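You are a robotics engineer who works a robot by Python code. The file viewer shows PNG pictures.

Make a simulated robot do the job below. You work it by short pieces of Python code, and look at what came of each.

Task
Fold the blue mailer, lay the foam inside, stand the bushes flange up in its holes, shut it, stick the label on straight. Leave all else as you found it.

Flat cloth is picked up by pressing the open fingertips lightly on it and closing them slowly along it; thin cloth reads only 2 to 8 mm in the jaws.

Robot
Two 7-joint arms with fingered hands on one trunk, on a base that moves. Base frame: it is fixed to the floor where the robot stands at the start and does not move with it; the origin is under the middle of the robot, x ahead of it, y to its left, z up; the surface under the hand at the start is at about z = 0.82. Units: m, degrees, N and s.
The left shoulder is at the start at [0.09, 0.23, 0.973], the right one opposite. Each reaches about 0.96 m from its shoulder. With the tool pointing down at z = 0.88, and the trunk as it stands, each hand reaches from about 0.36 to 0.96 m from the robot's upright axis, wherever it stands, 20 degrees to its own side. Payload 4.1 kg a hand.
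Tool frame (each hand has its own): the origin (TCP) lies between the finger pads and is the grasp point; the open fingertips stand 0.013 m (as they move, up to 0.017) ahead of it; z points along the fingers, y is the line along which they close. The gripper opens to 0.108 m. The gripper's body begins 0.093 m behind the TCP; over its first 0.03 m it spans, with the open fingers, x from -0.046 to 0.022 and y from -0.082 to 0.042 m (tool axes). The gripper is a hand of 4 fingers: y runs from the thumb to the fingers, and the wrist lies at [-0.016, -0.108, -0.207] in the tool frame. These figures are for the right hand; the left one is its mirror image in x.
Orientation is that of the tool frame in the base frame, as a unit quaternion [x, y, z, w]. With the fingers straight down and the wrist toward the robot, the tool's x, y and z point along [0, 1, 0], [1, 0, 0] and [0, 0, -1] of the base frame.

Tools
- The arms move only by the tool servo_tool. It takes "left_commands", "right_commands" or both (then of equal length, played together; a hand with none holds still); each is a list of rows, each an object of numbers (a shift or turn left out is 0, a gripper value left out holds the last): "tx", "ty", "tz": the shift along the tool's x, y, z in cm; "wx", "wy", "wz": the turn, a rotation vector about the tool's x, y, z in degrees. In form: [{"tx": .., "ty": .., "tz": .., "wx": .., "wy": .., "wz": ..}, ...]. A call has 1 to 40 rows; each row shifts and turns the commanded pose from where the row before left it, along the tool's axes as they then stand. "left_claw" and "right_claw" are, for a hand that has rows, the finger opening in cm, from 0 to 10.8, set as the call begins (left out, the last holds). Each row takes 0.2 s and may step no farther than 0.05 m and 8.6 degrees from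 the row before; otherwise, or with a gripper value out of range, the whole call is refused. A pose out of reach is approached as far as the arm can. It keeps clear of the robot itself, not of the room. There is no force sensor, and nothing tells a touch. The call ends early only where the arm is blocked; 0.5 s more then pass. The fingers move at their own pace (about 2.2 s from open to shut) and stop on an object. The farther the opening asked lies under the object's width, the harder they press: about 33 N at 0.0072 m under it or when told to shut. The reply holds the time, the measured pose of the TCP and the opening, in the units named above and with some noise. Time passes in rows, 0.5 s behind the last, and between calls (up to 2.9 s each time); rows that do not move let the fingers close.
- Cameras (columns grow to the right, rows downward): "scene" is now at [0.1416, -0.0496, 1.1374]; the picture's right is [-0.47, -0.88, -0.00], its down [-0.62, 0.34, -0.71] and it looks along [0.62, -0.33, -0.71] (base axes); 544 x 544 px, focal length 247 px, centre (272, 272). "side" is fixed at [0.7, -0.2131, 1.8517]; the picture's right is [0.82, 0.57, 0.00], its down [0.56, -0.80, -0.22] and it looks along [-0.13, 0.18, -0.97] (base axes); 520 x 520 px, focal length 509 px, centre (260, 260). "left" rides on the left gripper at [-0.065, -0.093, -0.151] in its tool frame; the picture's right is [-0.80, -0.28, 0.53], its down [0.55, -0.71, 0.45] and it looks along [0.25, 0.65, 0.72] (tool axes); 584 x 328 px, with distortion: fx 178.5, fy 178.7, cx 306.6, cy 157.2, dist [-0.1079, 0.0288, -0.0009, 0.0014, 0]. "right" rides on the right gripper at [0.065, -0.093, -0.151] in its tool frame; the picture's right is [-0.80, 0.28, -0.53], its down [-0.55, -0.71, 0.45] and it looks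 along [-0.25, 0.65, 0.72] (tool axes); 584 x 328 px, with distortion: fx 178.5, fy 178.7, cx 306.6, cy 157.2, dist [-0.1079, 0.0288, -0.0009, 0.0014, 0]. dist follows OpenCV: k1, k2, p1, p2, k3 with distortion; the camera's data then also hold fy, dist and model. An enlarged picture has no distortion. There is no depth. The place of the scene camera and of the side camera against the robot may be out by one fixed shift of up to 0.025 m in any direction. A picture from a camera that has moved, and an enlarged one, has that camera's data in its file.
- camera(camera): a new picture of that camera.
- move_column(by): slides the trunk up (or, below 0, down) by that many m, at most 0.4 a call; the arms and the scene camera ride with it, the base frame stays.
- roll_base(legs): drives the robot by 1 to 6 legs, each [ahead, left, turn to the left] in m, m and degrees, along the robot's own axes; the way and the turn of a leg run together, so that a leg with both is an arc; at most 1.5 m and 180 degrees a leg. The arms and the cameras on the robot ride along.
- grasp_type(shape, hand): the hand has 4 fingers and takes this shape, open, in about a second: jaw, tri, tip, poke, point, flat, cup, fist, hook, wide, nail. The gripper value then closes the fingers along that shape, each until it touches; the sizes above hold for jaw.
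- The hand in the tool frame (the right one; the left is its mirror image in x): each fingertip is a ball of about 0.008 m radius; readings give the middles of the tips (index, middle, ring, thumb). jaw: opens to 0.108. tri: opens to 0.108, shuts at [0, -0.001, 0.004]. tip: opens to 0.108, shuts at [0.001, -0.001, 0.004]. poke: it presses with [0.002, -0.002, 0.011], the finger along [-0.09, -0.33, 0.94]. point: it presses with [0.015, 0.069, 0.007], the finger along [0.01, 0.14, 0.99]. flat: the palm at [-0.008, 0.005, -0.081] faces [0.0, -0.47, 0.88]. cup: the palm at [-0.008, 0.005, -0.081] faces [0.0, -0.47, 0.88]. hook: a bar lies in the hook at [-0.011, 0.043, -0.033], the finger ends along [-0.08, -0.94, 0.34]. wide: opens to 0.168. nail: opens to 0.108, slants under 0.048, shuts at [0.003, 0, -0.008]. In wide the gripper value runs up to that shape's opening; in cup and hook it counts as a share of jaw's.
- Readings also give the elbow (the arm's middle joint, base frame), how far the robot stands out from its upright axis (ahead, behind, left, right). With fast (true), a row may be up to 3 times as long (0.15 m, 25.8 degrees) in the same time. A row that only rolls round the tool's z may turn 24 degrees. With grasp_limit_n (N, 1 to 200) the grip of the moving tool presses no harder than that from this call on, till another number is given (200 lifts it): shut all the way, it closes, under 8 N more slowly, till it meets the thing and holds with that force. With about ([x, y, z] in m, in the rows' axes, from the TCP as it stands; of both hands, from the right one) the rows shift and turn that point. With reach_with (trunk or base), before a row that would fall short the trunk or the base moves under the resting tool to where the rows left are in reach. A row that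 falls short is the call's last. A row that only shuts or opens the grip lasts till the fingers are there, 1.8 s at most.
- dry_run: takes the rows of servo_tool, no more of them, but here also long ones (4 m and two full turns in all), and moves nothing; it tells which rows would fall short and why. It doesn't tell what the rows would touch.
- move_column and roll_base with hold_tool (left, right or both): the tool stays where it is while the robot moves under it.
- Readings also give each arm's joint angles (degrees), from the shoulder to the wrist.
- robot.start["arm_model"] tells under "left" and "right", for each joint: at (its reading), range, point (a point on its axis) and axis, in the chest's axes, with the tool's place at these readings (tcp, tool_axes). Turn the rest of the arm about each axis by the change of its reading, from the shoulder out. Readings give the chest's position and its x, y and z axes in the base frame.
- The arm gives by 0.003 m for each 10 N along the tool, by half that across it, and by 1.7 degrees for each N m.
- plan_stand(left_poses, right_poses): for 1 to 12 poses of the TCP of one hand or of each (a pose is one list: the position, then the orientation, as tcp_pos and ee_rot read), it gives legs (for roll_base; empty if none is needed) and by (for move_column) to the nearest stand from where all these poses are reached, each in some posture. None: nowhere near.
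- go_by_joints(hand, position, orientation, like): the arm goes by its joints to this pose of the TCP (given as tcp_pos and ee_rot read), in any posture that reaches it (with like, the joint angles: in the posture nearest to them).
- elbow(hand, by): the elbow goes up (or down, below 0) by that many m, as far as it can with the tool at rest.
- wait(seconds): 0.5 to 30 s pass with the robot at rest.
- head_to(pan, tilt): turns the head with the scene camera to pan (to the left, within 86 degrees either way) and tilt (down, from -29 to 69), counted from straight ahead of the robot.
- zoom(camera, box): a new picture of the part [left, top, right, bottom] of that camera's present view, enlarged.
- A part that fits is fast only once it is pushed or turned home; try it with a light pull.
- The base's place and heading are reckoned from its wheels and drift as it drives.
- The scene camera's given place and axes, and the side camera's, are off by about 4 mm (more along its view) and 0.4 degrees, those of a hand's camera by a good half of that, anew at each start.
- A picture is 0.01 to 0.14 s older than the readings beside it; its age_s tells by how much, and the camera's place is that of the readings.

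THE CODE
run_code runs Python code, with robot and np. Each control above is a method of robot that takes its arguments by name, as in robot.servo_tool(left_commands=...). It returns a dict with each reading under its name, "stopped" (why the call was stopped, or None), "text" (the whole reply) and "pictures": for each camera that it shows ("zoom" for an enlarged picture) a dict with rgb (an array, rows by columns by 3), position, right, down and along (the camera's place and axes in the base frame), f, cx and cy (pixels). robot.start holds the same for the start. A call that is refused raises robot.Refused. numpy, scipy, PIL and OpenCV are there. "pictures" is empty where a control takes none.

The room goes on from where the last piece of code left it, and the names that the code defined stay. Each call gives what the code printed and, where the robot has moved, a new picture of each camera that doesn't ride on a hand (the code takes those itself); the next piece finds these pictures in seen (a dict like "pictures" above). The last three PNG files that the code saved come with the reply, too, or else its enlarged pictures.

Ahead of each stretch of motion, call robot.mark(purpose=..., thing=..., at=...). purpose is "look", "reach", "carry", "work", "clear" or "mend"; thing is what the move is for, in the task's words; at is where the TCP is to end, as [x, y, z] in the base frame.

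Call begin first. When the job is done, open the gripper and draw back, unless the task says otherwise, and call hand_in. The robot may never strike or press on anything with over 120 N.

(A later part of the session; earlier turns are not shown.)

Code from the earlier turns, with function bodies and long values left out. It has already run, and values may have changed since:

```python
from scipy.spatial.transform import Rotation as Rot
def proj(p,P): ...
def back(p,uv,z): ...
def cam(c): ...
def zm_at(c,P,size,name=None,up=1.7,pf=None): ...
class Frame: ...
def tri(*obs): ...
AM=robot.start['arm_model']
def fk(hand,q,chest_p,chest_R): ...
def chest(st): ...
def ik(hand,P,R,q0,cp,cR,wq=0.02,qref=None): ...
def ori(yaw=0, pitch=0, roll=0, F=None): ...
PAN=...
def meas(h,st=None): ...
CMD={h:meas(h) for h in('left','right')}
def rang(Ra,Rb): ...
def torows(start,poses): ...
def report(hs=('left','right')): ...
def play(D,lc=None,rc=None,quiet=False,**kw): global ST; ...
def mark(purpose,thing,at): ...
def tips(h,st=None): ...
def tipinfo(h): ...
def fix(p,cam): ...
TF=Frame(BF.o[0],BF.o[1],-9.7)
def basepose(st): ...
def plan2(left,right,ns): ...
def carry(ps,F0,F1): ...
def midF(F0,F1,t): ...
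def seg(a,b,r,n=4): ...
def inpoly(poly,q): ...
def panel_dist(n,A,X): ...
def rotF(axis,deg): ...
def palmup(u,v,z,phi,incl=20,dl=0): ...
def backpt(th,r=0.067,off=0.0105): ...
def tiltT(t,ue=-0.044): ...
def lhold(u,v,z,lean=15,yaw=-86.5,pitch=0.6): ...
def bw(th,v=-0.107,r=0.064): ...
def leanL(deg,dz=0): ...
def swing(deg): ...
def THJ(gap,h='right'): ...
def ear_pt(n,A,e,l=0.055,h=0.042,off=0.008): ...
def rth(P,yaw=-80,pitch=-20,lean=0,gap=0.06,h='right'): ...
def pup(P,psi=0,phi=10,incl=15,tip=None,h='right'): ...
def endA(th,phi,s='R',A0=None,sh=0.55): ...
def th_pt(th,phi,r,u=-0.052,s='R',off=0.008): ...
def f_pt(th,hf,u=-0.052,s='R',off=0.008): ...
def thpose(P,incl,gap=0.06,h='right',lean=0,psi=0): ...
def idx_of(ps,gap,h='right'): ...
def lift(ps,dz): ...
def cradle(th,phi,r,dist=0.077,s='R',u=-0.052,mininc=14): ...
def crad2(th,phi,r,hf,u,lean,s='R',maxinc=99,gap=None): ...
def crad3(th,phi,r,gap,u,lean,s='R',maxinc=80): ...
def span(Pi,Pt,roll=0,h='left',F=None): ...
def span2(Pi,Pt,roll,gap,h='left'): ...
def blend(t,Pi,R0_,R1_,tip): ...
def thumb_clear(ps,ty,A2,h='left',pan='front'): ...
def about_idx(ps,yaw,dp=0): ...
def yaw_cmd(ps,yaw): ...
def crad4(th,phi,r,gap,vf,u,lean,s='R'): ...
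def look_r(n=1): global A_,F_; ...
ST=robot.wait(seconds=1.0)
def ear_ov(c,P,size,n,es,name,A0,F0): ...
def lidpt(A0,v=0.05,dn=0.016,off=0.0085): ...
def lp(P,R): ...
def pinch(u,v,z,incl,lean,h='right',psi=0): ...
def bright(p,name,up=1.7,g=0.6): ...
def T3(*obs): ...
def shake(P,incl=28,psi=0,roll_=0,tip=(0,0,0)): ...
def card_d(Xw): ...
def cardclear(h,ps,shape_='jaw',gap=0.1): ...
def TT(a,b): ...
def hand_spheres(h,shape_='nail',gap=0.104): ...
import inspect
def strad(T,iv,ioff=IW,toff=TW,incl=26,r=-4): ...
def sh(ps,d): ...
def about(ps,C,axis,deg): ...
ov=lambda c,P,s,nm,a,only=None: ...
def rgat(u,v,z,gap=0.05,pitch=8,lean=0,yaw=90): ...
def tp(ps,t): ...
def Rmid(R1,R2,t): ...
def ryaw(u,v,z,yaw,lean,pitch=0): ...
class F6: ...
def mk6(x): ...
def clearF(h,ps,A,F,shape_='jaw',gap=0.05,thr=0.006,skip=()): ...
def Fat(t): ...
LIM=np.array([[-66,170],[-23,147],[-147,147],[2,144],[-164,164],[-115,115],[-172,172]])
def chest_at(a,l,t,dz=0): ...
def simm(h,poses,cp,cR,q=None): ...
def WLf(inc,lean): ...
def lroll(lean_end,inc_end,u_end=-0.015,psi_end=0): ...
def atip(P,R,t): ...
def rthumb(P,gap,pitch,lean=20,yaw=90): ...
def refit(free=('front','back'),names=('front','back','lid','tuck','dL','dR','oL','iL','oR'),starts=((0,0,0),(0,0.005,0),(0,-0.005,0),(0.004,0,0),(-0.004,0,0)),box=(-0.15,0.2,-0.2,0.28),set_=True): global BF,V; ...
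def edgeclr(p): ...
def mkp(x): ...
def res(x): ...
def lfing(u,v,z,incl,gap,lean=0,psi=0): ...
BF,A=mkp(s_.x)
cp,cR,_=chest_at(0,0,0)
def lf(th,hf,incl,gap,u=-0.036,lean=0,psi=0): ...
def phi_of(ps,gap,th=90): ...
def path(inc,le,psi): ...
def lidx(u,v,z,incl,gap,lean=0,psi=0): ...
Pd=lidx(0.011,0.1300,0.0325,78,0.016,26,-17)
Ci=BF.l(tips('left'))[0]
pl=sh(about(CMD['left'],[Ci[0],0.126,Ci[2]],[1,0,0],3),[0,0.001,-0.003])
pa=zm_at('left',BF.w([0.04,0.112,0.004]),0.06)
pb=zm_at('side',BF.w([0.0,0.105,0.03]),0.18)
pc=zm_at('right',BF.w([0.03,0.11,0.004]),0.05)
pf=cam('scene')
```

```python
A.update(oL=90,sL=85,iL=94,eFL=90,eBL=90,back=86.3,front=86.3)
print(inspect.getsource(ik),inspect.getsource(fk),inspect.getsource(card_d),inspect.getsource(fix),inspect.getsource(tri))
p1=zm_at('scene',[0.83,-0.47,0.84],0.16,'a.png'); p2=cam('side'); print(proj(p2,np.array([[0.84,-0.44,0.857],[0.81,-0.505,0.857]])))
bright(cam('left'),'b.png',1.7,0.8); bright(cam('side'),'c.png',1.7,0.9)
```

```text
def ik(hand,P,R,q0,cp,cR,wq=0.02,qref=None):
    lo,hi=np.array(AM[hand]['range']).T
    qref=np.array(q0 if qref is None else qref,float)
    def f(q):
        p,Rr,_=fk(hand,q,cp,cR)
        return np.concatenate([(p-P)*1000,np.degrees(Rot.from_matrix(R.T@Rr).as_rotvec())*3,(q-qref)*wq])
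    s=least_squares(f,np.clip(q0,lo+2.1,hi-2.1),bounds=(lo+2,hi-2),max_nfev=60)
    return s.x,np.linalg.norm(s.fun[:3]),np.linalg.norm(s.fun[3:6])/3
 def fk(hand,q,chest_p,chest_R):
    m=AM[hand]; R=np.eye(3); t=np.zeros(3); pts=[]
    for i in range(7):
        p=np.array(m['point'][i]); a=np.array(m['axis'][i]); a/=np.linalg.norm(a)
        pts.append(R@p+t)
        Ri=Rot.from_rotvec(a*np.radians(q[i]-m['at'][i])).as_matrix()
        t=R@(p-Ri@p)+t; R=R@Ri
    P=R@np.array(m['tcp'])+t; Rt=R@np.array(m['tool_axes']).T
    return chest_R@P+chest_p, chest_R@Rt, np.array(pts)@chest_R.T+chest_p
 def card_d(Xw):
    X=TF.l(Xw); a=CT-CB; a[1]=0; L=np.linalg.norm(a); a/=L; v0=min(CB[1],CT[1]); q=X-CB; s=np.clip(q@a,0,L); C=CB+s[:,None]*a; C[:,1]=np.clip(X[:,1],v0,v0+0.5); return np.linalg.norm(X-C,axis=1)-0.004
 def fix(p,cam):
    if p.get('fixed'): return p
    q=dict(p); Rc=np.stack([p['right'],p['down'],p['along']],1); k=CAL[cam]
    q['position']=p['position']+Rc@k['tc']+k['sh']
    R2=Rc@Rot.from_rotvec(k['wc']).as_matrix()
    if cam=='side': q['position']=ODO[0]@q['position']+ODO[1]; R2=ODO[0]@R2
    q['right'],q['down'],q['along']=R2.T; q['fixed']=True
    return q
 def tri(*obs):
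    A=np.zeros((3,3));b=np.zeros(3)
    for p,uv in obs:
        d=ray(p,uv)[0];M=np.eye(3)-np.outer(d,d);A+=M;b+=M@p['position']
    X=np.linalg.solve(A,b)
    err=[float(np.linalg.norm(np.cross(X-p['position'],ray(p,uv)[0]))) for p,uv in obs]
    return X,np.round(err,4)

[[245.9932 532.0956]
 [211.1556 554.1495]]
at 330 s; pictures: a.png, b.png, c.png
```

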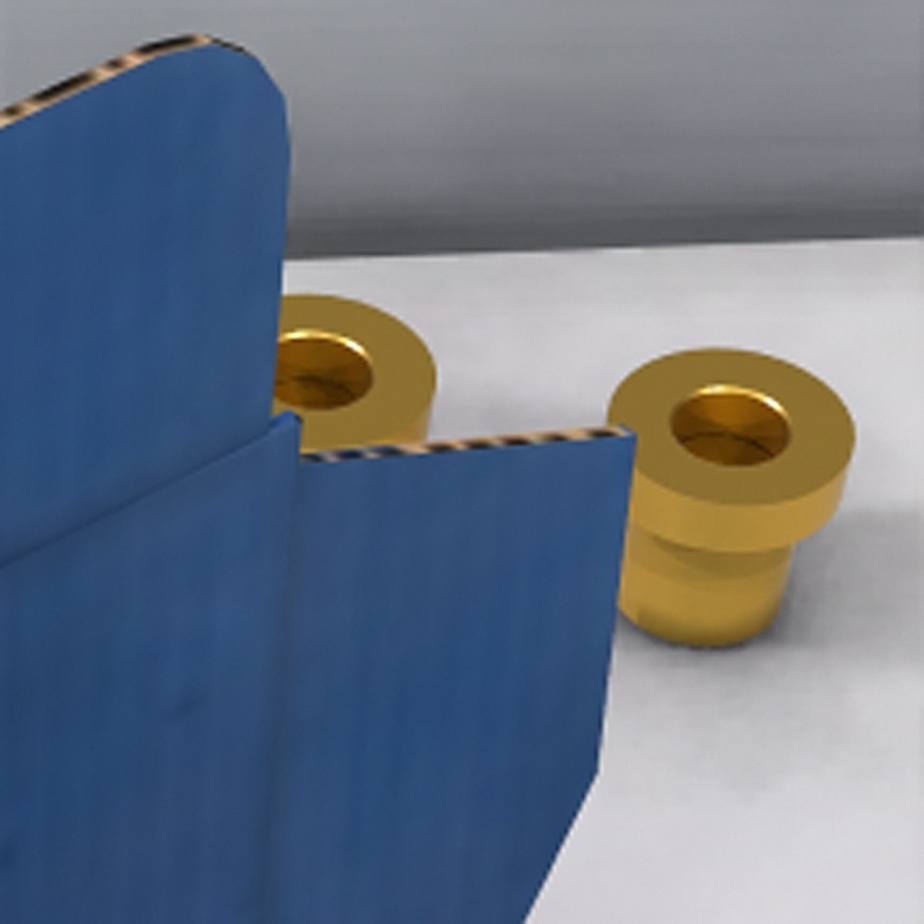

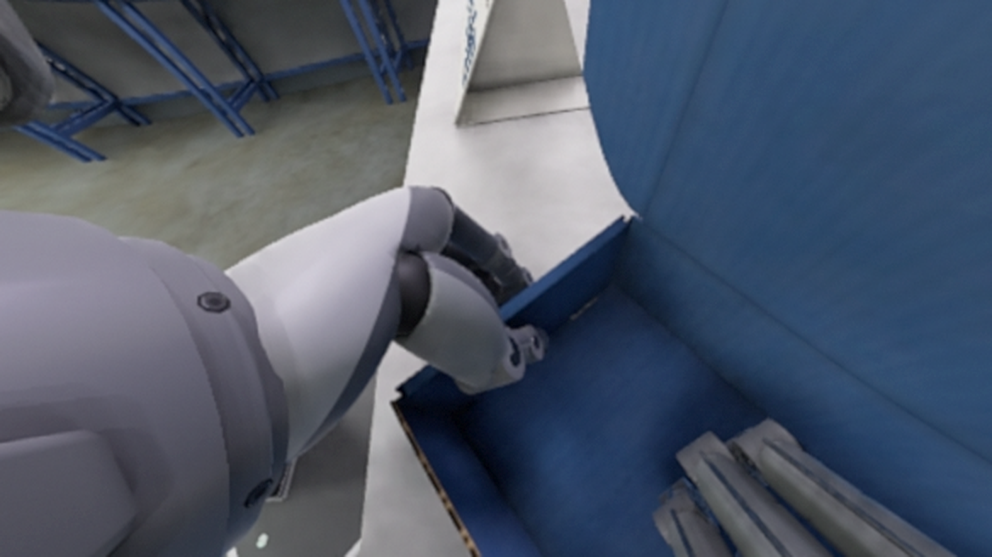

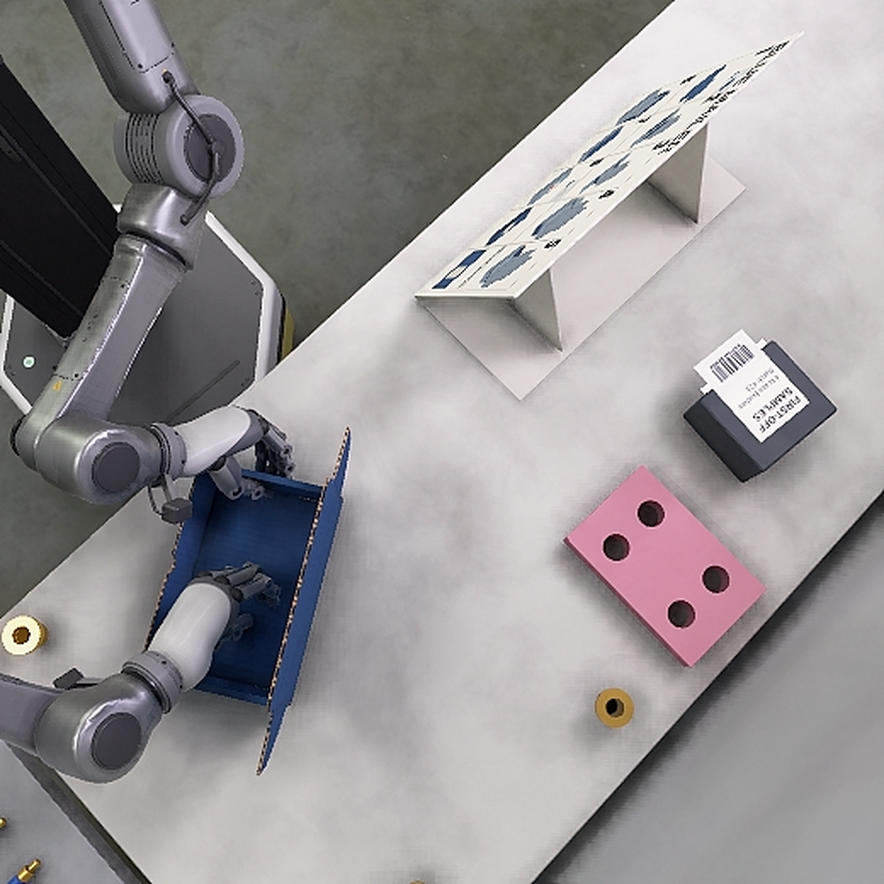

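```python
B3=np.ravel(back(p1,np.array([731,425])/1.7,0.857)); B2=np.ravel(back(p1,np.array([312,370])/1.7,0.857)); print(B2,B3,TF.l(B2),TF.l(B3))
B1=np.array([0.9043,-0.1529,0.857]); B4=np.array([0.3122,-0.470,0.857]); FO=np.array([0.868,0.0167,0.85])
def TFr(u,v,d=0): o=TF.w([u,v,0]); return Frame(o[0],o[1],TF.deg+d)
def chest_TF(u,v,d=0,dz=0):
    b,Rb=basepose(ST); cp,cR=chest(ST); F=TFr(u,v,d); Rz=F.R@Rb.T; return np.array([*F.o[:2],0])+Rz@(cp-b)+[0,0,dz],Rz@cR
def wori(yaw,lean=0,pitch=0,F=None):
    F=F or TF; return Rot.from_rotvec(F.d([0,-1,0])*np.radians(lean)).as_matrix()@ori(yaw,pitch,0,F)
def armpts(h,q,cp,cR):
    p=fk(h,q,cp,cR)[2]; return np.array(seg(p[2],p[3],0.06,6)+[(*p[3],0.075)]+seg(p[3],p[5],0.05,10)+[(*p[5],0.06),(*p[6],0.055)])
def armclr(h,q,cp,cR,F,A_):
    S=armpts(h,q,cp,cR); X=F.l(S[:,:3]); return round((card_d(S[:,:3])-S[:,3]).min()*1000),round(min((panel_dist(n,A_,X)-S[:,3]).min() for n in('lid','tuck','dL','dR'))*1000)
QN={'left':np.array([30.,30,-40,90,20,-30,30]),'right':np.array([30.,30,-50,90,20,-30,30])}
def evalp(h,ps,cp,cR,F,A_=None,q0=None):
    q,e1,e2=ik(h,ps[0],ps[1],QN[h] if q0 is None else q0,cp,cR); m=np.minimum(q-LIM[:,0],LIM[:,1]-q)
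    return (round(e1),round(m.min()),int(m.argmin()+1))+armclr(h,q,cp,cR,F,A_ or A)
for (bu,bv,dz),(xu,xv) in (((-0.50,0.03,0),(-0.03,0.0)),((-0.50,0.03,-0.12),(-0.03,0.0)),((-0.45,0.03,-0.05),(-0.02,0.0)),((-0.45,0.03,-0.12),(-0.02,0.0)),((-0.42,0.03,0),(0.0,0.0))):
    c2,R2_=chest_TF(bu,bv,0,dz); F=TFr(xu,xv); print('base',bu,bv,dz,'box',xu,xv)
    K=[('foam','left',(FO-[0,0,0.012],wori(27,10))),('foam in','left',(F.w([0,0,0.02]),wori(-61,0,F=F))),('B1','left',(B1,wori(-65,18))),('B1 in','left',(F.w([0.029,0.052,0.04]),wori(-65,18))),
       ('B2','right',(B2,wori(65,18))),('B3','right',(B3,wori(65,18))),('B4','right',(B4,wori(65,18))),('B in','right',(F.w([0.029,-0.052,0.04]),wori(65,18))),('B in2','right',(F.w([-0.029,0.052,0.04]),wori(65,18)))]
    print('   ',[(n,evalp(h,ps,c2,R2_,F)) for n,h,ps in K])
```

```text
[ 0.8386 -0.4423  0.857 ] [ 0.8083 -0.5071  0.857 ] [ 0.3777 -0.1353  0.037 ] [ 0.3587 -0.2043  0.037 ]
base -0.5 0.03 0 box -0.03 0.0
    [('foam', (0, 34, 4, -7, 88)), ('foam in', (0, 37, 4, 114, 58)), ('B1', (35, 19, 4, 62, 89)), ('B1 in', (0, 33, 4, 116, 74)), ('B2', (23, 19, 4, 508, 73)), ('B3', (16, 19, 4, 544, 103)), ('B4', (0, 21, 4, 638, 251)), ('B in', (0, 30, 4, 422, 74)), ('B in2', (0, 29, 4, 328, 131))]
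base -0.5 0.03 -0.12 box -0.03 0.0
    [('foam', (0, 46, 2, -37, 96)), ('foam in', (0, 22, 4, 53, 58)), ('B1', (8, 19, 4, 41, 82)), ('B1 in', (0, 17, 4, 78, 74)), ('B2', (0, 26, 4, 513, 57)), ('B3', (0, 39, 4, 580, 98)), ('B4', (0, 4, 4, 638, 251)), ('B in', (0, 13, 4, 422, 74)), ('B in2', (0, 12, 4, 328, 131))]
base -0.45 0.03 -0.05 box -0.02 0.0
    [('foam', (0, 44, 2, -32, 93)), ('foam in', (0, 25, 4, 70, 58)), ('B1', (0, 34, 4, 18, 96)), ('B1 in', (0, 21, 4, 85, 74)), ('B2', (0, 47, 2, 568, 75)), ('B3', (0, 53, 2, 618, 119)), ('B4', (0, 11, 4, 638, 260)), ('B in', (0, 18, 4, 421, 74)), ('B in2', (0, 18, 4, 326, 131))]
base -0.45 0.03 -0.12 box -0.02 0.0
    [('foam', (0, 46, 6, -50, 97)), ('foam in', (0, 16, 4, 19, 58)), ('B1', (0, 45, 2, -31, 102)), ('B1 in', (0, 12, 4, 55, 74)), ('B2', (0, 53, 2, 575, 80)), ('B3', (0, 59, 2, 628, 127)), ('B4', (0, 2, 4, 638, 260)), ('B in', (0, 8, 4, 421, 74)), ('B in2', (0, 8, 4, 326, 131))]
base -0.42 0.03 0 box 0.0 0.0
    [('foam', (0, 42, 2, -31, 88)), ('foam in', (0, 31, 4, 74, 58)), ('B1', (0, 39, 2, 15, 103)), ('B1 in', (0, 28, 4, 84, 74)), ('B2', (0, 47, 2, 575, 81)), ('B3', (0, 53, 2, 627, 123)), ('B4', (0, 17, 4, 638, 277)), ('B in', (0, 25, 4, 420, 74)), ('B in2', (0, 25, 4, 322, 131))]
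at 330 s; pictures: none, as the robot has not moved
```

```python
import inspect
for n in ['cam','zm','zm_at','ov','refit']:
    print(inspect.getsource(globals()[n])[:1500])
print(A, BF.o,BF.deg); report()
print(ST['text'])
```

```text
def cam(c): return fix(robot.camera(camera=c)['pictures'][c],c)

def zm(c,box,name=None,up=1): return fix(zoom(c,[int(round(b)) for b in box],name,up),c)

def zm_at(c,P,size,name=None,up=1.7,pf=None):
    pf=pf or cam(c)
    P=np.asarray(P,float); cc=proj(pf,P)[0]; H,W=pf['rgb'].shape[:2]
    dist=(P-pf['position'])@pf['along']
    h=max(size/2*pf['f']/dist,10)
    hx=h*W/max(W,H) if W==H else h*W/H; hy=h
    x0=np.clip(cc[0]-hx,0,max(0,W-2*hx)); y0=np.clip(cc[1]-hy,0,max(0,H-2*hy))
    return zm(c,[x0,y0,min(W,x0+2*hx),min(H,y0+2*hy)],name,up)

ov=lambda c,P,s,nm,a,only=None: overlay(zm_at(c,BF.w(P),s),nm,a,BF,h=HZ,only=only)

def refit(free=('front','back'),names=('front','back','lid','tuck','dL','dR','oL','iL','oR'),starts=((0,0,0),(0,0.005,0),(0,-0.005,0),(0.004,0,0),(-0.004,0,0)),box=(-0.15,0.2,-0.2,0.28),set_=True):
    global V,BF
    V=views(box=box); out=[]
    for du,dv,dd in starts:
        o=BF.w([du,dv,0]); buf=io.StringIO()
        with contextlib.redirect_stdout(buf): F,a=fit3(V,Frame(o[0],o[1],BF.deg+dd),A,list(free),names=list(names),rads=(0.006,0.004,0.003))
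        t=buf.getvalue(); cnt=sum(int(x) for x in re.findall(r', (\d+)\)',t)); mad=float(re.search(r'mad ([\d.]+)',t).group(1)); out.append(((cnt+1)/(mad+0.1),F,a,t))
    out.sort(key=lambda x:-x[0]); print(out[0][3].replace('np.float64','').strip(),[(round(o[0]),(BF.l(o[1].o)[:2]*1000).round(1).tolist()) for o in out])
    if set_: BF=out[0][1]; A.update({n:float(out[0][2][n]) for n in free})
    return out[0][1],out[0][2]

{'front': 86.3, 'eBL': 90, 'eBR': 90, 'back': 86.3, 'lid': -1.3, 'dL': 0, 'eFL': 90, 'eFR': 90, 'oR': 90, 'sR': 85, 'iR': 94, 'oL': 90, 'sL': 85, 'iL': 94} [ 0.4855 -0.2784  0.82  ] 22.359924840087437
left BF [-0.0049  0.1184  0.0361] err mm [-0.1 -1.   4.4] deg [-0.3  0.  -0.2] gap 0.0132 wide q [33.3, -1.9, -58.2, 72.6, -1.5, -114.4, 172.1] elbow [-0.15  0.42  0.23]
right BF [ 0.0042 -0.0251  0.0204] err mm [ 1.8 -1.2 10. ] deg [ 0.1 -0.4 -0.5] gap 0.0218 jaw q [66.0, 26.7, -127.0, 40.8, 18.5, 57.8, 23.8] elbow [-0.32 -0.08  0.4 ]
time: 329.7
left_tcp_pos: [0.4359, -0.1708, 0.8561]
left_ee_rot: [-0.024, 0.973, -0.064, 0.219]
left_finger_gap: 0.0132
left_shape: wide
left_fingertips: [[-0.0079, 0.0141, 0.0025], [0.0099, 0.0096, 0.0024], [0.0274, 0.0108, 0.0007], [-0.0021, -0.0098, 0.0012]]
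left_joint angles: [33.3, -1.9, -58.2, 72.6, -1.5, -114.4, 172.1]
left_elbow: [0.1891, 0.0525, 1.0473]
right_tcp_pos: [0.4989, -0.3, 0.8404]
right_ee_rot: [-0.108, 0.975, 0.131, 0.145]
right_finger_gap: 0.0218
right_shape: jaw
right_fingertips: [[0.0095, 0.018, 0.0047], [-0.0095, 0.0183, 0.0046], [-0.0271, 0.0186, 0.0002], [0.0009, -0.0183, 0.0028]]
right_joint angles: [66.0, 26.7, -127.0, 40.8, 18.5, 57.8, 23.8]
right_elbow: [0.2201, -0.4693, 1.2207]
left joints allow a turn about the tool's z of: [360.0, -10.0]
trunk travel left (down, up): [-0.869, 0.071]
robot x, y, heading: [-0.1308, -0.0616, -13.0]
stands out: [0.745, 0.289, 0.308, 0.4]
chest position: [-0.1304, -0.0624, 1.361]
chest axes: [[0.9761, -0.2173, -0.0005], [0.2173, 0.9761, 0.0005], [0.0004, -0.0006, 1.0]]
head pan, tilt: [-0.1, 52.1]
at 330 s; pictures: none, as the robot has not moved
```

```python
from PIL import Image
ps_=cam('side'); Image.fromarray(ps_['rgb']).resize((1040,1040),Image.LANCZOS).save('a_side.png')
pc_=cam('scene'); Image.fromarray(pc_['rgb']).resize((1088,1088),Image.LANCZOS).save('a_scene.png')
_=zm_at('side',BF.w([0,0,0.04]),0.4,'a_box.png')
```

```text
at 330 s; pictures: a_side.png, a_scene.png, a_box.png
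```

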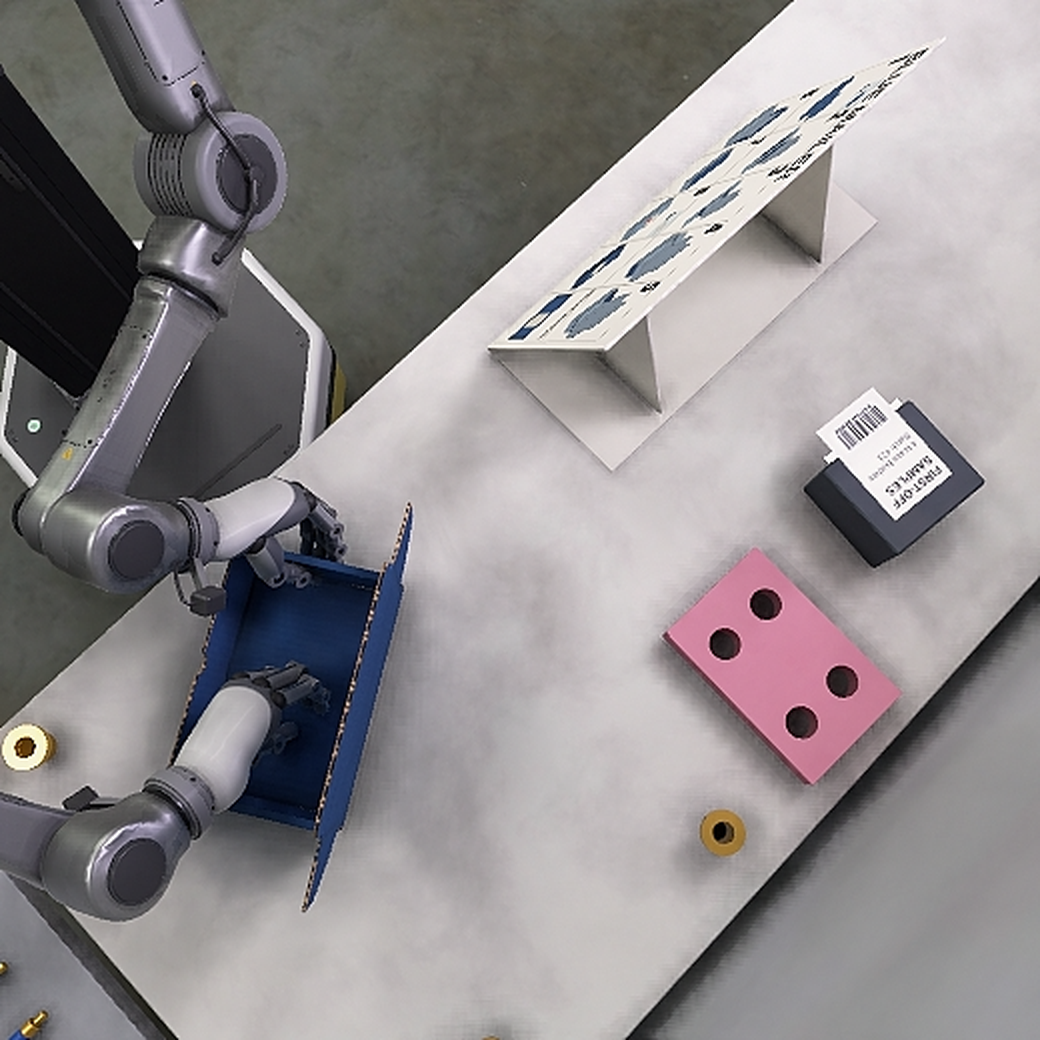

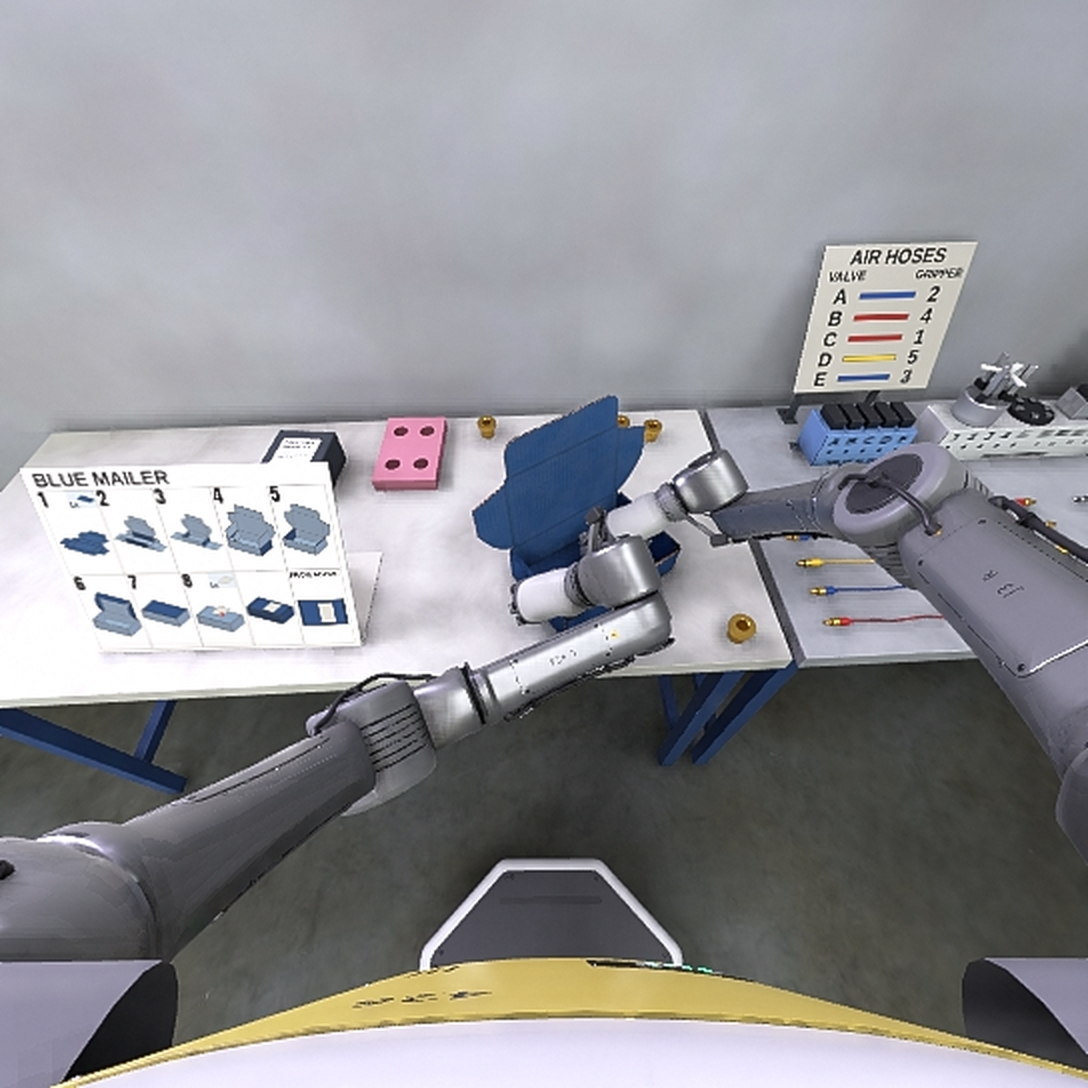

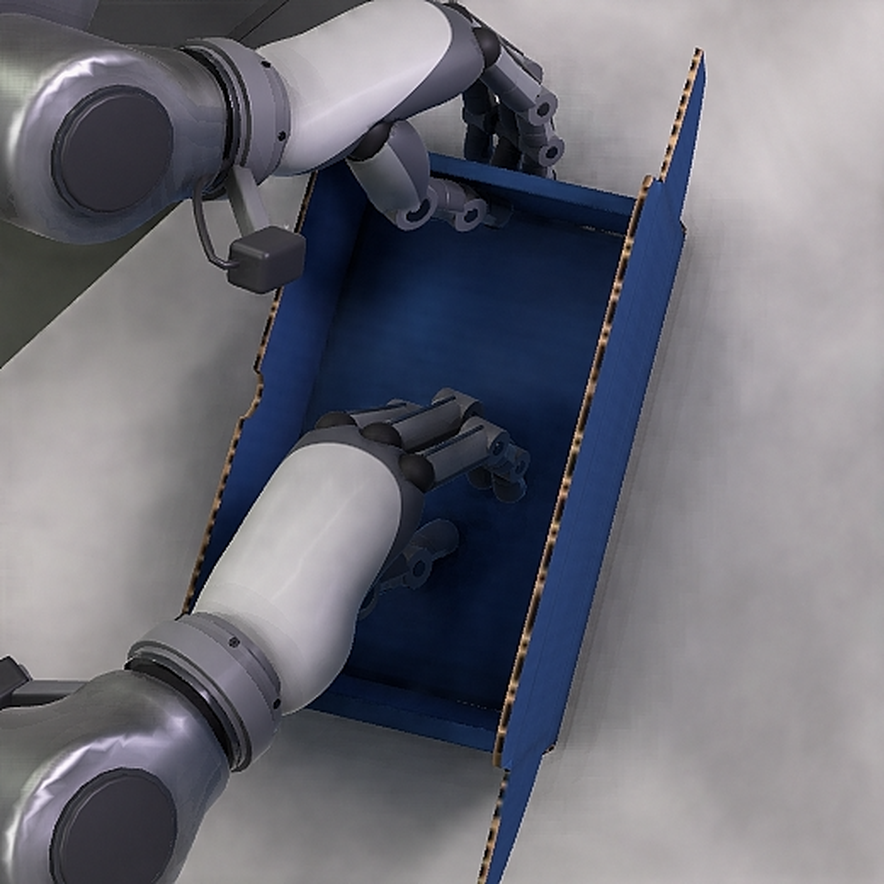

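```python
print(QN, LIM)
for nm,P in dict(FO=FO,B1=B1,B2=B2,B3=B3,B4=B4).items():
    P=np.array(P,float); P=np.array([P[0],P[1],0.85]); print(nm,TF.l(P).round(3))
print(AM['right'].keys()); 
cp,cR=chest(ST)
for h in ('left','right'):
    q=np.array(ST[h+'_joint angles']); p,Rr,J=fk(h,q,cp,cR); print(h,[TF.l(j).round(3).tolist() for j in J])
```

```text
{'left': array([ 30.,  30., -40.,  90.,  20., -30.,  30.]), 'right': array([ 30.,  30., -50.,  90.,  20., -30.,  30.])} [[ -66  170]
 [ -23  147]
 [-147  147]
 [   2  144]
 [-164  164]
 [-115  115]
 [-172  172]]
FO [0.329 0.322 0.03 ]
B1 [0.394 0.161 0.03 ]
B2 [ 0.378 -0.135  0.03 ]
B3 [ 0.359 -0.204  0.03 ]
B4 [-0.137 -0.251  0.03 ]
dict_keys(['at', 'range', 'point', 'axis', 'slides', 'tcp', 'tool_axes'])
left [[-0.566, 0.24, 0.541], [-0.551, 0.312, 0.545], [-0.491, 0.3, 0.447], [-0.345, 0.242, 0.228], [-0.291, 0.15, 0.199], [-0.152, -0.036, 0.23], [-0.139, -0.005, 0.186]]
right [[-0.583, -0.091, 0.542], [-0.566, -0.162, 0.554], [-0.464, -0.198, 0.516], [-0.23, -0.266, 0.401], [-0.145, -0.273, 0.332], [0.034, -0.209, 0.194], [0.029, -0.166, 0.161]]
at 330 s; pictures: none, as the robot has not moved
```

```python
A6=dict(A); A6.update(tuck=0,dR=0,dL=0)
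def tfp(u,v,z,yaw,lean=0,pitch=0): return (TF.w([u,v,z]),wori(yaw,lean,pitch,TF))
def best(h,pos,yaws,leans,cp,cR,F,qs):
    out=[]
    for y in yaws:
        for l in leans:
            for q0 in qs:
                e=evalp(h,tfp(*pos,y,l),cp,cR,F,A6,q0); out.append((min(e[1]*3,e[3],e[4],60)-e[0]*20,y,l,e))
    out.sort(key=lambda x:-x[0]); return out[0][1:]
QH=np.array([66.0, 26.7, -127.0, 40.8, 18.5, 57.8, 23.8])
import time
t0=time.time()
for bu,bv,bd,dz in [(-0.45,0.03,0,-0.05),(-0.45,0.15,0,-0.05),(-0.45,0.22,0,-0.05),(-0.45,0.22,0,-0.12),(-0.45,0.15,15,-0.08),(-0.46,0.28,0,-0.1)]:
    cp,cR=chest_TF(bu,bv,bd,dz); F=TFr(0,0,0)
    print('base',bu,bv,bd,dz)
    for nm,pos,yaws,leans in [('foamA',(0.329,0.322,0.018),(-33,),(0,10)),('foamB',(0.329,0.322,0.018),(27,),(0,10)),('putA',(0,0,0.02),(59,),(0,10)),('putB',(0,0,0.02),(119,),(0,10)),('B1',(0.394,0.161,0.035),(60,),(10,)),('B2',(0.378,-0.135,0.035),(60,),(10,)),('B3',(0.359,-0.204,0.035),(60,),(10,)),('B4',(-0.137,-0.251,0.035),(60,),(10,))]:
        print('  ',nm,[evalp('right',tfp(*pos,y,l),cp,cR,F,A6,q0) for y in yaws for l in leans for q0 in (QN['right'],QH)])
print(time.time()-t0)
```

```text
base -0.45 0.03 0 -0.05
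   foamA [(74, 2, 2, 97, 23), (74, 2, 2, 97, 23), (69, 2, 2, 89, 14), (69, 2, 2, 89, 14)]
   foamB [(54, 2, 3, 147, -14), (54, 2, 3, 147, -14), (49, 2, 3, 135, -8), (49, 2, 3, 135, -8)]
   putA [(0, 23, 4, 366, 60), (0, 26, 4, 366, 60), (0, 22, 4, 367, 88), (0, 24, 4, 367, 88)]
   putB [(0, 35, 4, 355, -32), (0, 10, 3, 355, -32), (0, 28, 4, 352, 6), (0, 13, 3, 352, 6)]
   B1 [(30, 19, 2, 316, -31), (30, 19, 2, 316, -31)]
   B2 [(0, 37, 4, 538, 70), (0, 10, 3, 552, 103)]
   B3 [(0, 46, 4, 595, 112), (0, 14, 3, 611, 145)]
   B4 [(0, 9, 4, 634, 264), (0, 15, 4, 634, 264)]
base -0.45 0.15 0 -0.05
   foamA [(32, 4, 2, 66, 66), (32, 4, 2, 66, 66), (25, 2, 3, 53, 61), (25, 2, 3, 53, 61)]
   foamB [(10, 11, 2, 132, 21), (10, 11, 2, 132, 21), (0, 11, 2, 120, 15), (0, 13, 2, 124, 17)]
   putA [(0, 19, 4, 366, 60), (0, 24, 4, 366, 60), (0, 18, 4, 367, 88), (0, 23, 4, 367, 88)]
   putB [(0, 32, 4, 355, -32), (0, 5, 3, 355, -32), (0, 24, 4, 352, 6), (0, 9, 3, 352, 6)]
   B1 [(9, 19, 4, 293, -19), (11, 2, 3, 307, -21)]
   B2 [(2, 19, 4, 447, 46), (4, 2, 3, 470, 60)]
   B3 [(2, 19, 4, 483, 85), (4, 2, 3, 506, 90)]
   B4 [(0, 21, 4, 634, 264), (0, 2, 3, 634, 264)]
base -0.45 0.22 0 -0.05
   foamA [(13, 8, 2, 49, 87), (13, 8, 2, 49, 88), (5, 5, 3, 31, 85), (5, 2, 3, 31, 85)]
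   foamB [(0, 20, 2, 132, 16), (0, 26, 2, 146, 18), (0, 22, 2, 130, -9), (0, 31, 2, 140, -11)]
   putA [(0, 19, 4, 366, 60), (0, 26, 4, 366, 60), (0, 19, 4, 367, 88), (0, 25, 4, 367, 88)]
   putB [(0, 33, 4, 355, -32), (0, 3, 3, 355, -32), (0, 26, 4, 352, 6), (0, 7, 3, 352, 6)]
   B1 [(4, 19, 4, 263, -16), (6, 2, 3, 288, -19)]
   B2 [(10, 19, 4, 411, 26), (11, 2, 3, 433, 35)]
   B3 [(12, 19, 4, 445, 66), (14, 2, 3, 466, 73)]
   B4 [(0, 29, 4, 624, 264), (0, 19, 3, 600, 264)]
base -0.45 0.22 0 -0.12
   foamA [(2, 10, 2, 46, 79), (2, 9, 2, 45, 81), (0, 11, 2, 47, 49), (0, 18, 2, 60, 43)]
   foamB [(0, 26, 2, 150, -17), (0, 30, 3, 158, 9), (0, 27, 2, 141, -38), (0, 37, 2, 145, -29)]
   putA [(0, 11, 4, 366, 60), (0, 17, 4, 366, 60), (0, 10, 4, 367, 88), (0, 15, 4, 367, 88)]
   putB [(0, 26, 4, 355, -32), (0, 2, 3, 355, -32), (0, 19, 4, 352, 6), (0, 2, 3, 352, 6)]
   B1 [(0, 39, 2, 303, -50), (0, 5, 3, 309, -3)]
   B2 [(0, 22, 4, 412, 18), (2, 2, 3, 434, 33)]
   B3 [(3, 19, 4, 444, 59), (5, 2, 3, 457, 63)]
   B4 [(2, 2, 3, 589, 263), (0, 11, 3, 587, 264)]
base -0.45 0.15 15 -0.08
   foamA [(0, 18, 4, 62, 63), (0, 23, 2, 77, 45), (0, 20, 2, 64, 31), (0, 28, 2, 76, 21)]
   foamB [(0, 36, 2, 165, -35), (0, 33, 3, 171, 14), (0, 35, 2, 145, -37), (0, 47, 3, 145, -32)]
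   putA [(0, 9, 4, 366, 60), (0, 15, 4, 366, 60), (0, 9, 4, 367, 88), (0, 14, 4, 367, 88)]
   putB [(0, 19, 4, 355, -32), (0, 3, 3, 355, -32), (0, 12, 4, 352, 6), (0, 8, 3, 352, 6)]
   B1 [(0, 56, 2, 346, -42), (0, 20, 3, 347, 46)]
   B2 [(0, 59, 6, 495, 50), (0, 19, 3, 496, 113)]
   B3 [(0, 54, 6, 504, 85), (0, 19, 3, 505, 139)]
   B4 [(0, 5, 7, 589, 264), (0, 4, 3, 583, 264)]
base -0.46 0.28 0 -0.1
   foamA [(0, 15, 2, 36, 75), (0, 22, 2, 61, 76), (0, 18, 2, 45, 50), (0, 27, 2, 61, 48)]
   foamB [(0, 32, 2, 143, -9), (0, 27, 3, 152, 25), (0, 33, 2, 136, -31), (0, 43, 2, 143, -19)]
   putA [(0, 16, 4, 366, 60), (0, 23, 4, 366, 60), (0, 16, 4, 367, 88), (0, 22, 4, 367, 87)]
   putB [(0, 33, 4, 355, -32), (0, 2, 3, 355, -32), (0, 25, 4, 352, 6), (0, 2, 3, 352, 6)]
   B1 [(0, 30, 4, 247, -46), (1, 2, 3, 257, -34)]
   B2 [(14, 19, 4, 376, 0), (16, 2, 3, 399, 10)]
   B3 [(19, 19, 4, 409, 43), (20, 2, 3, 424, 50)]
   B4 [(0, 27, 4, 550, 264), (0, 13, 3, 554, 264)]
16.614150524139404
at 330 s; pictures: none, as the robot has not moved
```

```python
for n in('lid','tuck','dL','dR','front','back'): print(n,PAN[n])
T_=[('foamA',(0.329,0.322,0.018),-31,5,None),('putA',(0,0,0.02),59,5,1),('B1',(0.394,0.161,0.035),55,12,None),('B2',(0.378,-0.135,0.035),55,12,None),('B3',(0.359,-0.204,0.035),55,12,None),('B4',(-0.137,-0.251,0.035),55,12,None),('h1',(0.029,0.052,0.04),55,12,1),('h2',(-0.029,-0.052,0.04),55,12,1)]
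for (bu,bv,bd,dz),(fu,fv,fd) in [((-0.42,0.15,15,0),(0,-0.02,0)),((-0.42,0.15,20,0),(0,-0.02,0)),((-0.44,0.15,20,0),(0,-0.02,0)),((-0.44,0.17,20,-0.04),(0,-0.02,0)),((-0.42,0.18,15,0),(0,-0.02,0)),((-0.44,0.17,15,-0.05),(0,-0.03,0))]:
    cp,cR=chest_TF(bu,bv,bd,dz); F=TFr(fu,fv,fd); print('base',bu,bv,bd,dz,'box',fu,fv,fd)
    s=''
    for nm,pos,y,l,rel in T_:
        ps=(F.w(pos),wori(y,l,0,F)) if rel else tfp(*pos,y,l)
        s+=f" {nm}{evalp('right',ps,cp,cR,F,A6,QH)}"
    print(s)
```

```text
lid ('back', (0.1455, 0), (1, 0), [(0.1455, -0.11), (0.2953, -0.11), (0.2953, 0.11), (0.1455, 0.11)])
tuck ('lid', (0.2953, 0), (1, 0), [(0.2953, -0.105), (0.336, -0.105), (0.345, -0.1035), (0.352, -0.099), (0.3565, -0.092), (0.358, -0.083), (0.358, 0.083), (0.3565, 0.092), (0.352, 0.099), (0.345, 0.1035), (0.336, 0.105), (0.2953, 0.105)])
dL ('lid', (0, 0.11), (0, 1), [(0.149, 0.11), (0.2885, 0.11), (0.2675, 0.1695), (0.2115, 0.1695), (0.192, 0.1595), (0.176, 0.149), (0.164, 0.139), (0.1555, 0.129), (0.15, 0.119)])
dR ('lid', (0, -0.11), (0, -1), [(0.149, -0.11), (0.2885, -0.11), (0.2675, -0.1695), (0.2115, -0.1695), (0.192, -0.1595), (0.176, -0.149), (0.164, -0.139), (0.1555, -0.129), (0.15, -0.119)])
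front ('floor', (-0.0767, 0), (-1, 0), [(-0.0767, -0.118), (-0.1455, -0.118), (-0.1455, 0.118), (-0.0767, 0.118)])
back ('floor', (0.0767, 0), (1, 0), [(0.0767, -0.118), (0.1455, -0.118), (0.1455, 0.118), (0.0767, 0.118)])
base -0.42 0.15 15 0 box 0 -0.02 0
 foamA(0, 7, 4, 46, 99) putA(0, 24, 4, 386, 74) B1(0, 44, 3, 337, 33) B2(0, 38, 3, 519, 104) B3(0, 33, 3, 527, 129) B4(0, 2, 3, 575, 264) h1(0, 22, 4, 332, 70) h2(0, 2, 3, 441, 128)
base -0.42 0.15 20 0 box 0 -0.02 0
 foamA(0, 32, 2, 94, 29) putA(0, 2, 3, 386, 69) B1(0, 50, 3, 337, 37) B2(0, 44, 3, 509, 108) B3(0, 36, 3, 515, 133) B4(0, 2, 3, 552, 264) h1(0, 2, 3, 332, 61) h2(0, 2, 3, 441, 128)
base -0.44 0.15 20 0 box 0 -0.02 0
 foamA(0, 28, 2, 78, 55) putA(0, 2, 3, 386, 74) B1(0, 46, 3, 337, 33) B2(0, 37, 3, 508, 98) B3(0, 33, 3, 515, 125) B4(0, 2, 3, 560, 264) h1(0, 23, 4, 332, 70) h2(0, 2, 3, 441, 128)
base -0.44 0.17 20 -0.04 box 0 -0.02 0
 foamA(0, 40, 2, 99, 27) putA(0, 21, 4, 386, 74) B1(0, 44, 3, 337, 34) B2(0, 33, 3, 483, 96) B3(0, 29, 3, 490, 123) B4(0, 2, 3, 541, 264) h1(0, 2, 3, 332, 70) h2(0, 2, 3, 441, 128)
base -0.42 0.18 15 0 box 0 -0.02 0
 foamA(0, 29, 2, 87, 38) putA(0, 25, 4, 386, 74) B1(0, 45, 3, 337, 33) B2(0, 34, 3, 496, 94) B3(0, 30, 3, 502, 121) B4(0, 2, 3, 555, 264) h1(0, 23, 4, 332, 70) h2(0, 2, 3, 441, 128)
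base -0.44 0.17 15 -0.05 box 0 -0.03 0
 foamA(0, 31, 2, 89, 32) putA(0, 20, 4, 396, 74) B1(0, 37, 3, 337, 31) B2(0, 29, 3, 493, 85) B3(0, 26, 3, 500, 114) B4(0, 2, 3, 564, 260) h1(0, 2, 3, 342, 70) h2(0, 2, 3, 451, 128)
at 330 s; pictures: none, as the robot has not moved
```

```python
F1=TFr(0,-0.025,0)
l0=CMD['left']; r0=CMD['right']
lup=lift(l0,0.0055)
Lw=[l0,lup,carry(lup,BF,midF(BF,F1,0.5)),carry(lup,BF,F1)]
r1=lift(r0,0.045); r2=(r0[0]+BF.d([-0.015,-0.005,0.13]),r0[1])
r3=(TF.w([-0.09,-0.11,0.27]),wori(75,14,5,TF)); r4=(TF.w([-0.12,-0.13,0.36]),wori(35,10,0,TF))
Rw=[r1,r2,r3,r4]
D=plan2(Lw,Rw,[3,4,7,7])
cp,cR=chest(ST)
for h in D: print(h,simm(h,D[h],cp,cR))
print([ (i,clearF('right',p,A6,midF(BF,F1,max(0,(i-6)/14)),'jaw',0.02,0.008)) for i,p in enumerate(D['right']) if i>1])
print(robot.dry_run(left_commands=torows(CMD['left'],D['left']),right_commands=torows(CMD['right'],D['right']))['text'][:900])
print(max(np.linalg.norm(a[0]-b[0]) for a,b in zip(D['right'][1:],D['right'][:-1])),max(rang(a[1],b[1]) for a,b in zip(D['right'][1:],D['right'][:-1])))
```

```text
left (2, 6, np.float64(0.0), np.float64(0.23), array([ 32.,  11., -58.,  81.,  -4., -94., 143.]))
right (3, 4, np.float64(0.0), np.float64(0.68), array([  98.,   82., -115.,  141.,   27.,  -37.,   75.]))
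[(2, []), (3, []), (4, []), (5, []), (6, []), (7, []), (8, []), (9, []), (10, []), (11, []), (12, []), (13, []), (14, []), (15, []), (16, []), (17, []), (18, []), (19, []), (20, [])]
every row is in reach
left fingertips at the last pose, as now bent (base frame): [[0.514, -0.144, 0.855], [0.497, -0.14, 0.849], [0.483, -0.132, 0.844], [0.496, -0.161, 0.857]]
right fingertips at the last pose, as now bent (base frame): [[0.361, -0.338, 1.177], [0.369, -0.355, 1.18], [0.375, -0.371, 1.185], [0.333, -0.362, 1.174]]
0.027279268715499263 5.825226261063474
at 330 s; pictures: scene, side
```

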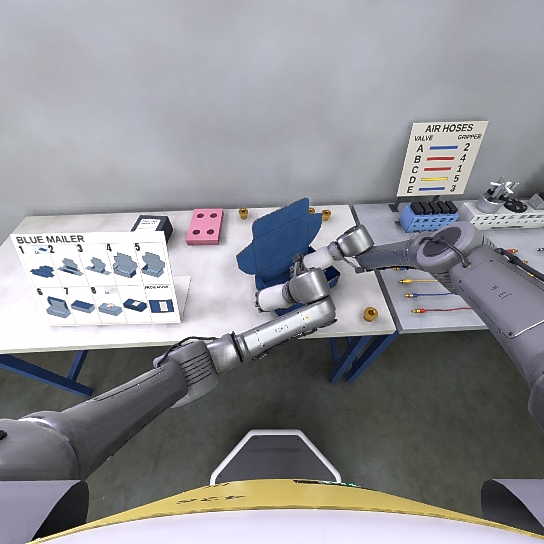

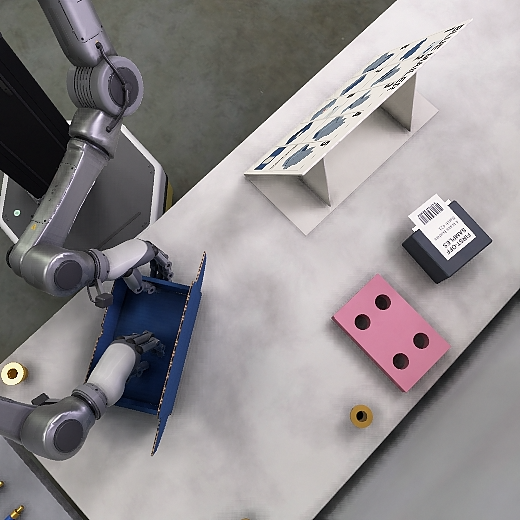

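```python
r3=(TF.w([-0.045,-0.12,0.27]),wori(78,14,5,TF)); r4=(TF.w([-0.01,-0.15,0.36]),wori(40,12,0,TF))
D=plan2(Lw,[r1,r2,r3,r4],[3,4,7,7])
print(simm('right',D['right'],cp,cR))
cl=[ (i,clearF('right',p,A6,midF(BF,F1,max(0,(i-6)/14)),'jaw',0.02,0.015)) for i,p in enumerate(D['right']) if i>3]; print([c for c in cl if c[1]])
if not [c for c in cl if c[1]]:
    mark('carry','blue mailer',Lw[-1][0]); play(D); BF_old=BF; BF=F1; report()
    _=zm_at('side',BF.w([0,0,0.04]),0.4,'a_box.png')
```

```text
(20, 3, np.float64(0.0), np.float64(0.7), array([ 105.,   73., -124.,  120.,   31.,  -18.,   70.]))
[]
t 335.2 rows 21
left BF [0.0611 0.1091 0.0367] err mm [-0.9 -2.7 -0.5] deg [-0.2  0.   0.2] gap 0.0079 wide q [34.0, 12.9, -62.1, 83.1, -0.8, -94.6, 146.3] elbow [-0.08  0.48  0.24]
right BF [-0.0715 -0.0919  0.361 ] err mm [0.6 0.7 1. ] deg [-0.  -0.1 -0. ] gap 0.02 jaw q [106.9, 72.8, -126.5, 121.0, 27.3, -17.6, 73.7] elbow [-0.51 -0.16  0.71]
left BF [-0.0041  0.1167  0.0367] err mm [ 0.7 -2.7 -0.5] deg [-0.2  0.   0.2] gap 0.0079 wide q [34.0, 12.9, -62.1, 83.1, -0.8, -94.6, 146.3] elbow [-0.32  0.36  0.24]
right BF [-0.0098 -0.124   0.361 ] err mm [0.2 1.  1. ] deg [-0.  -0.1 -0. ] gap 0.02 jaw q [106.9, 72.8, -126.5, 121.0, 27.3, -17.6, 73.7] elbow [-0.35 -0.42  0.71]
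at 335 s; pictures: scene, side, a_box.png
```

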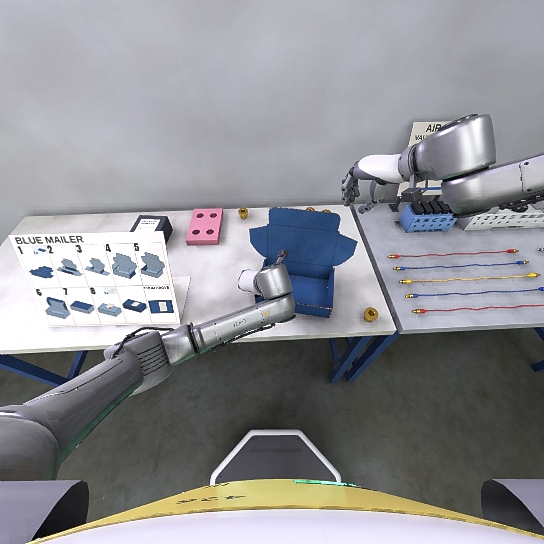

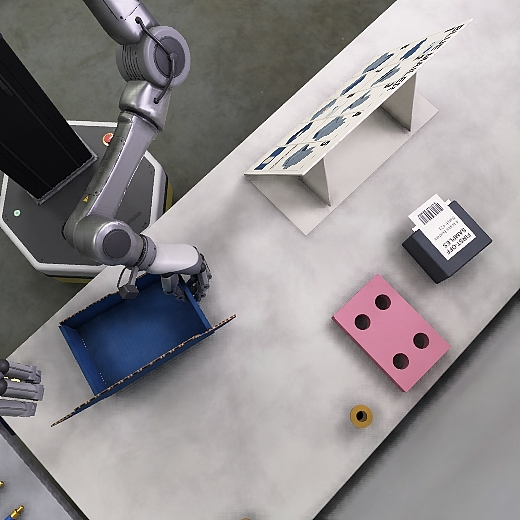

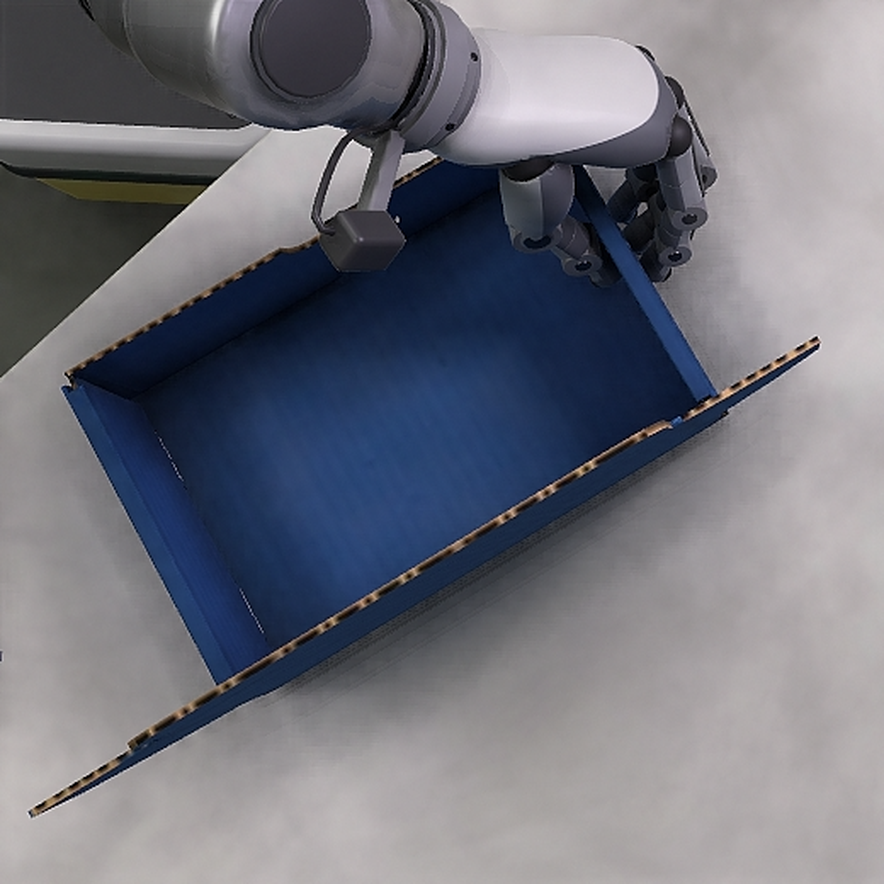

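```python
p=cam('side')
Pa=back(p,np.array([[61.5,325.5]]),0.82+0.0717); print(TF.l(Pa))
o=TF.w([-0.015,-0.02,0]); BF=Frame(o[0],o[1],TF.deg+13)
_=refit(free=('front','back','lid'),starts=((0,0,0),(-0.01,0,0),(-0.01,0,3),(0,0,-3),(-0.02,0,0)))
print(TF.l(BF.o),BF.deg-TF.deg,A)
ov('side',[0,0,0.08],0.42,'a_box.png',A)
ov('scene',[0,0,0.08],0.42,'a_sc.png',A)
_=zm_at('left',meas('left')[0],0.16,'a_l.png')
```

```text
[[-0.1281 -0.1187  0.0717]]
pose [ 0.4502 -0.2625] 2.73 vs BF [-0.0207  0.0012] mad 0.16 {'front': ((89.4), 9), 'back': ((80.1), 1), 'lid': ((5.9), 1)} [(46, [-20.7, 1.2]), (46, [4.5, 0.9]), (27, [2.9, 0.8]), (24, [-11.3, 0.2]), (23, [-12.6, 1.0])]
[-0.0355 -0.0235  0.    ] 12.433900609643196 {'front': 89.35519532066478, 'eBL': 90, 'eBR': 90, 'back': 80.13247874228577, 'lid': 5.936642056421459, 'dL': 0, 'eFL': 90, 'eFR': 90, 'oR': 90, 'sR': 85, 'iR': 94, 'oL': 90, 'sL': 85, 'iL': 94}
at 335 s; pictures: a_box.png, a_sc.png, a_l.png
```

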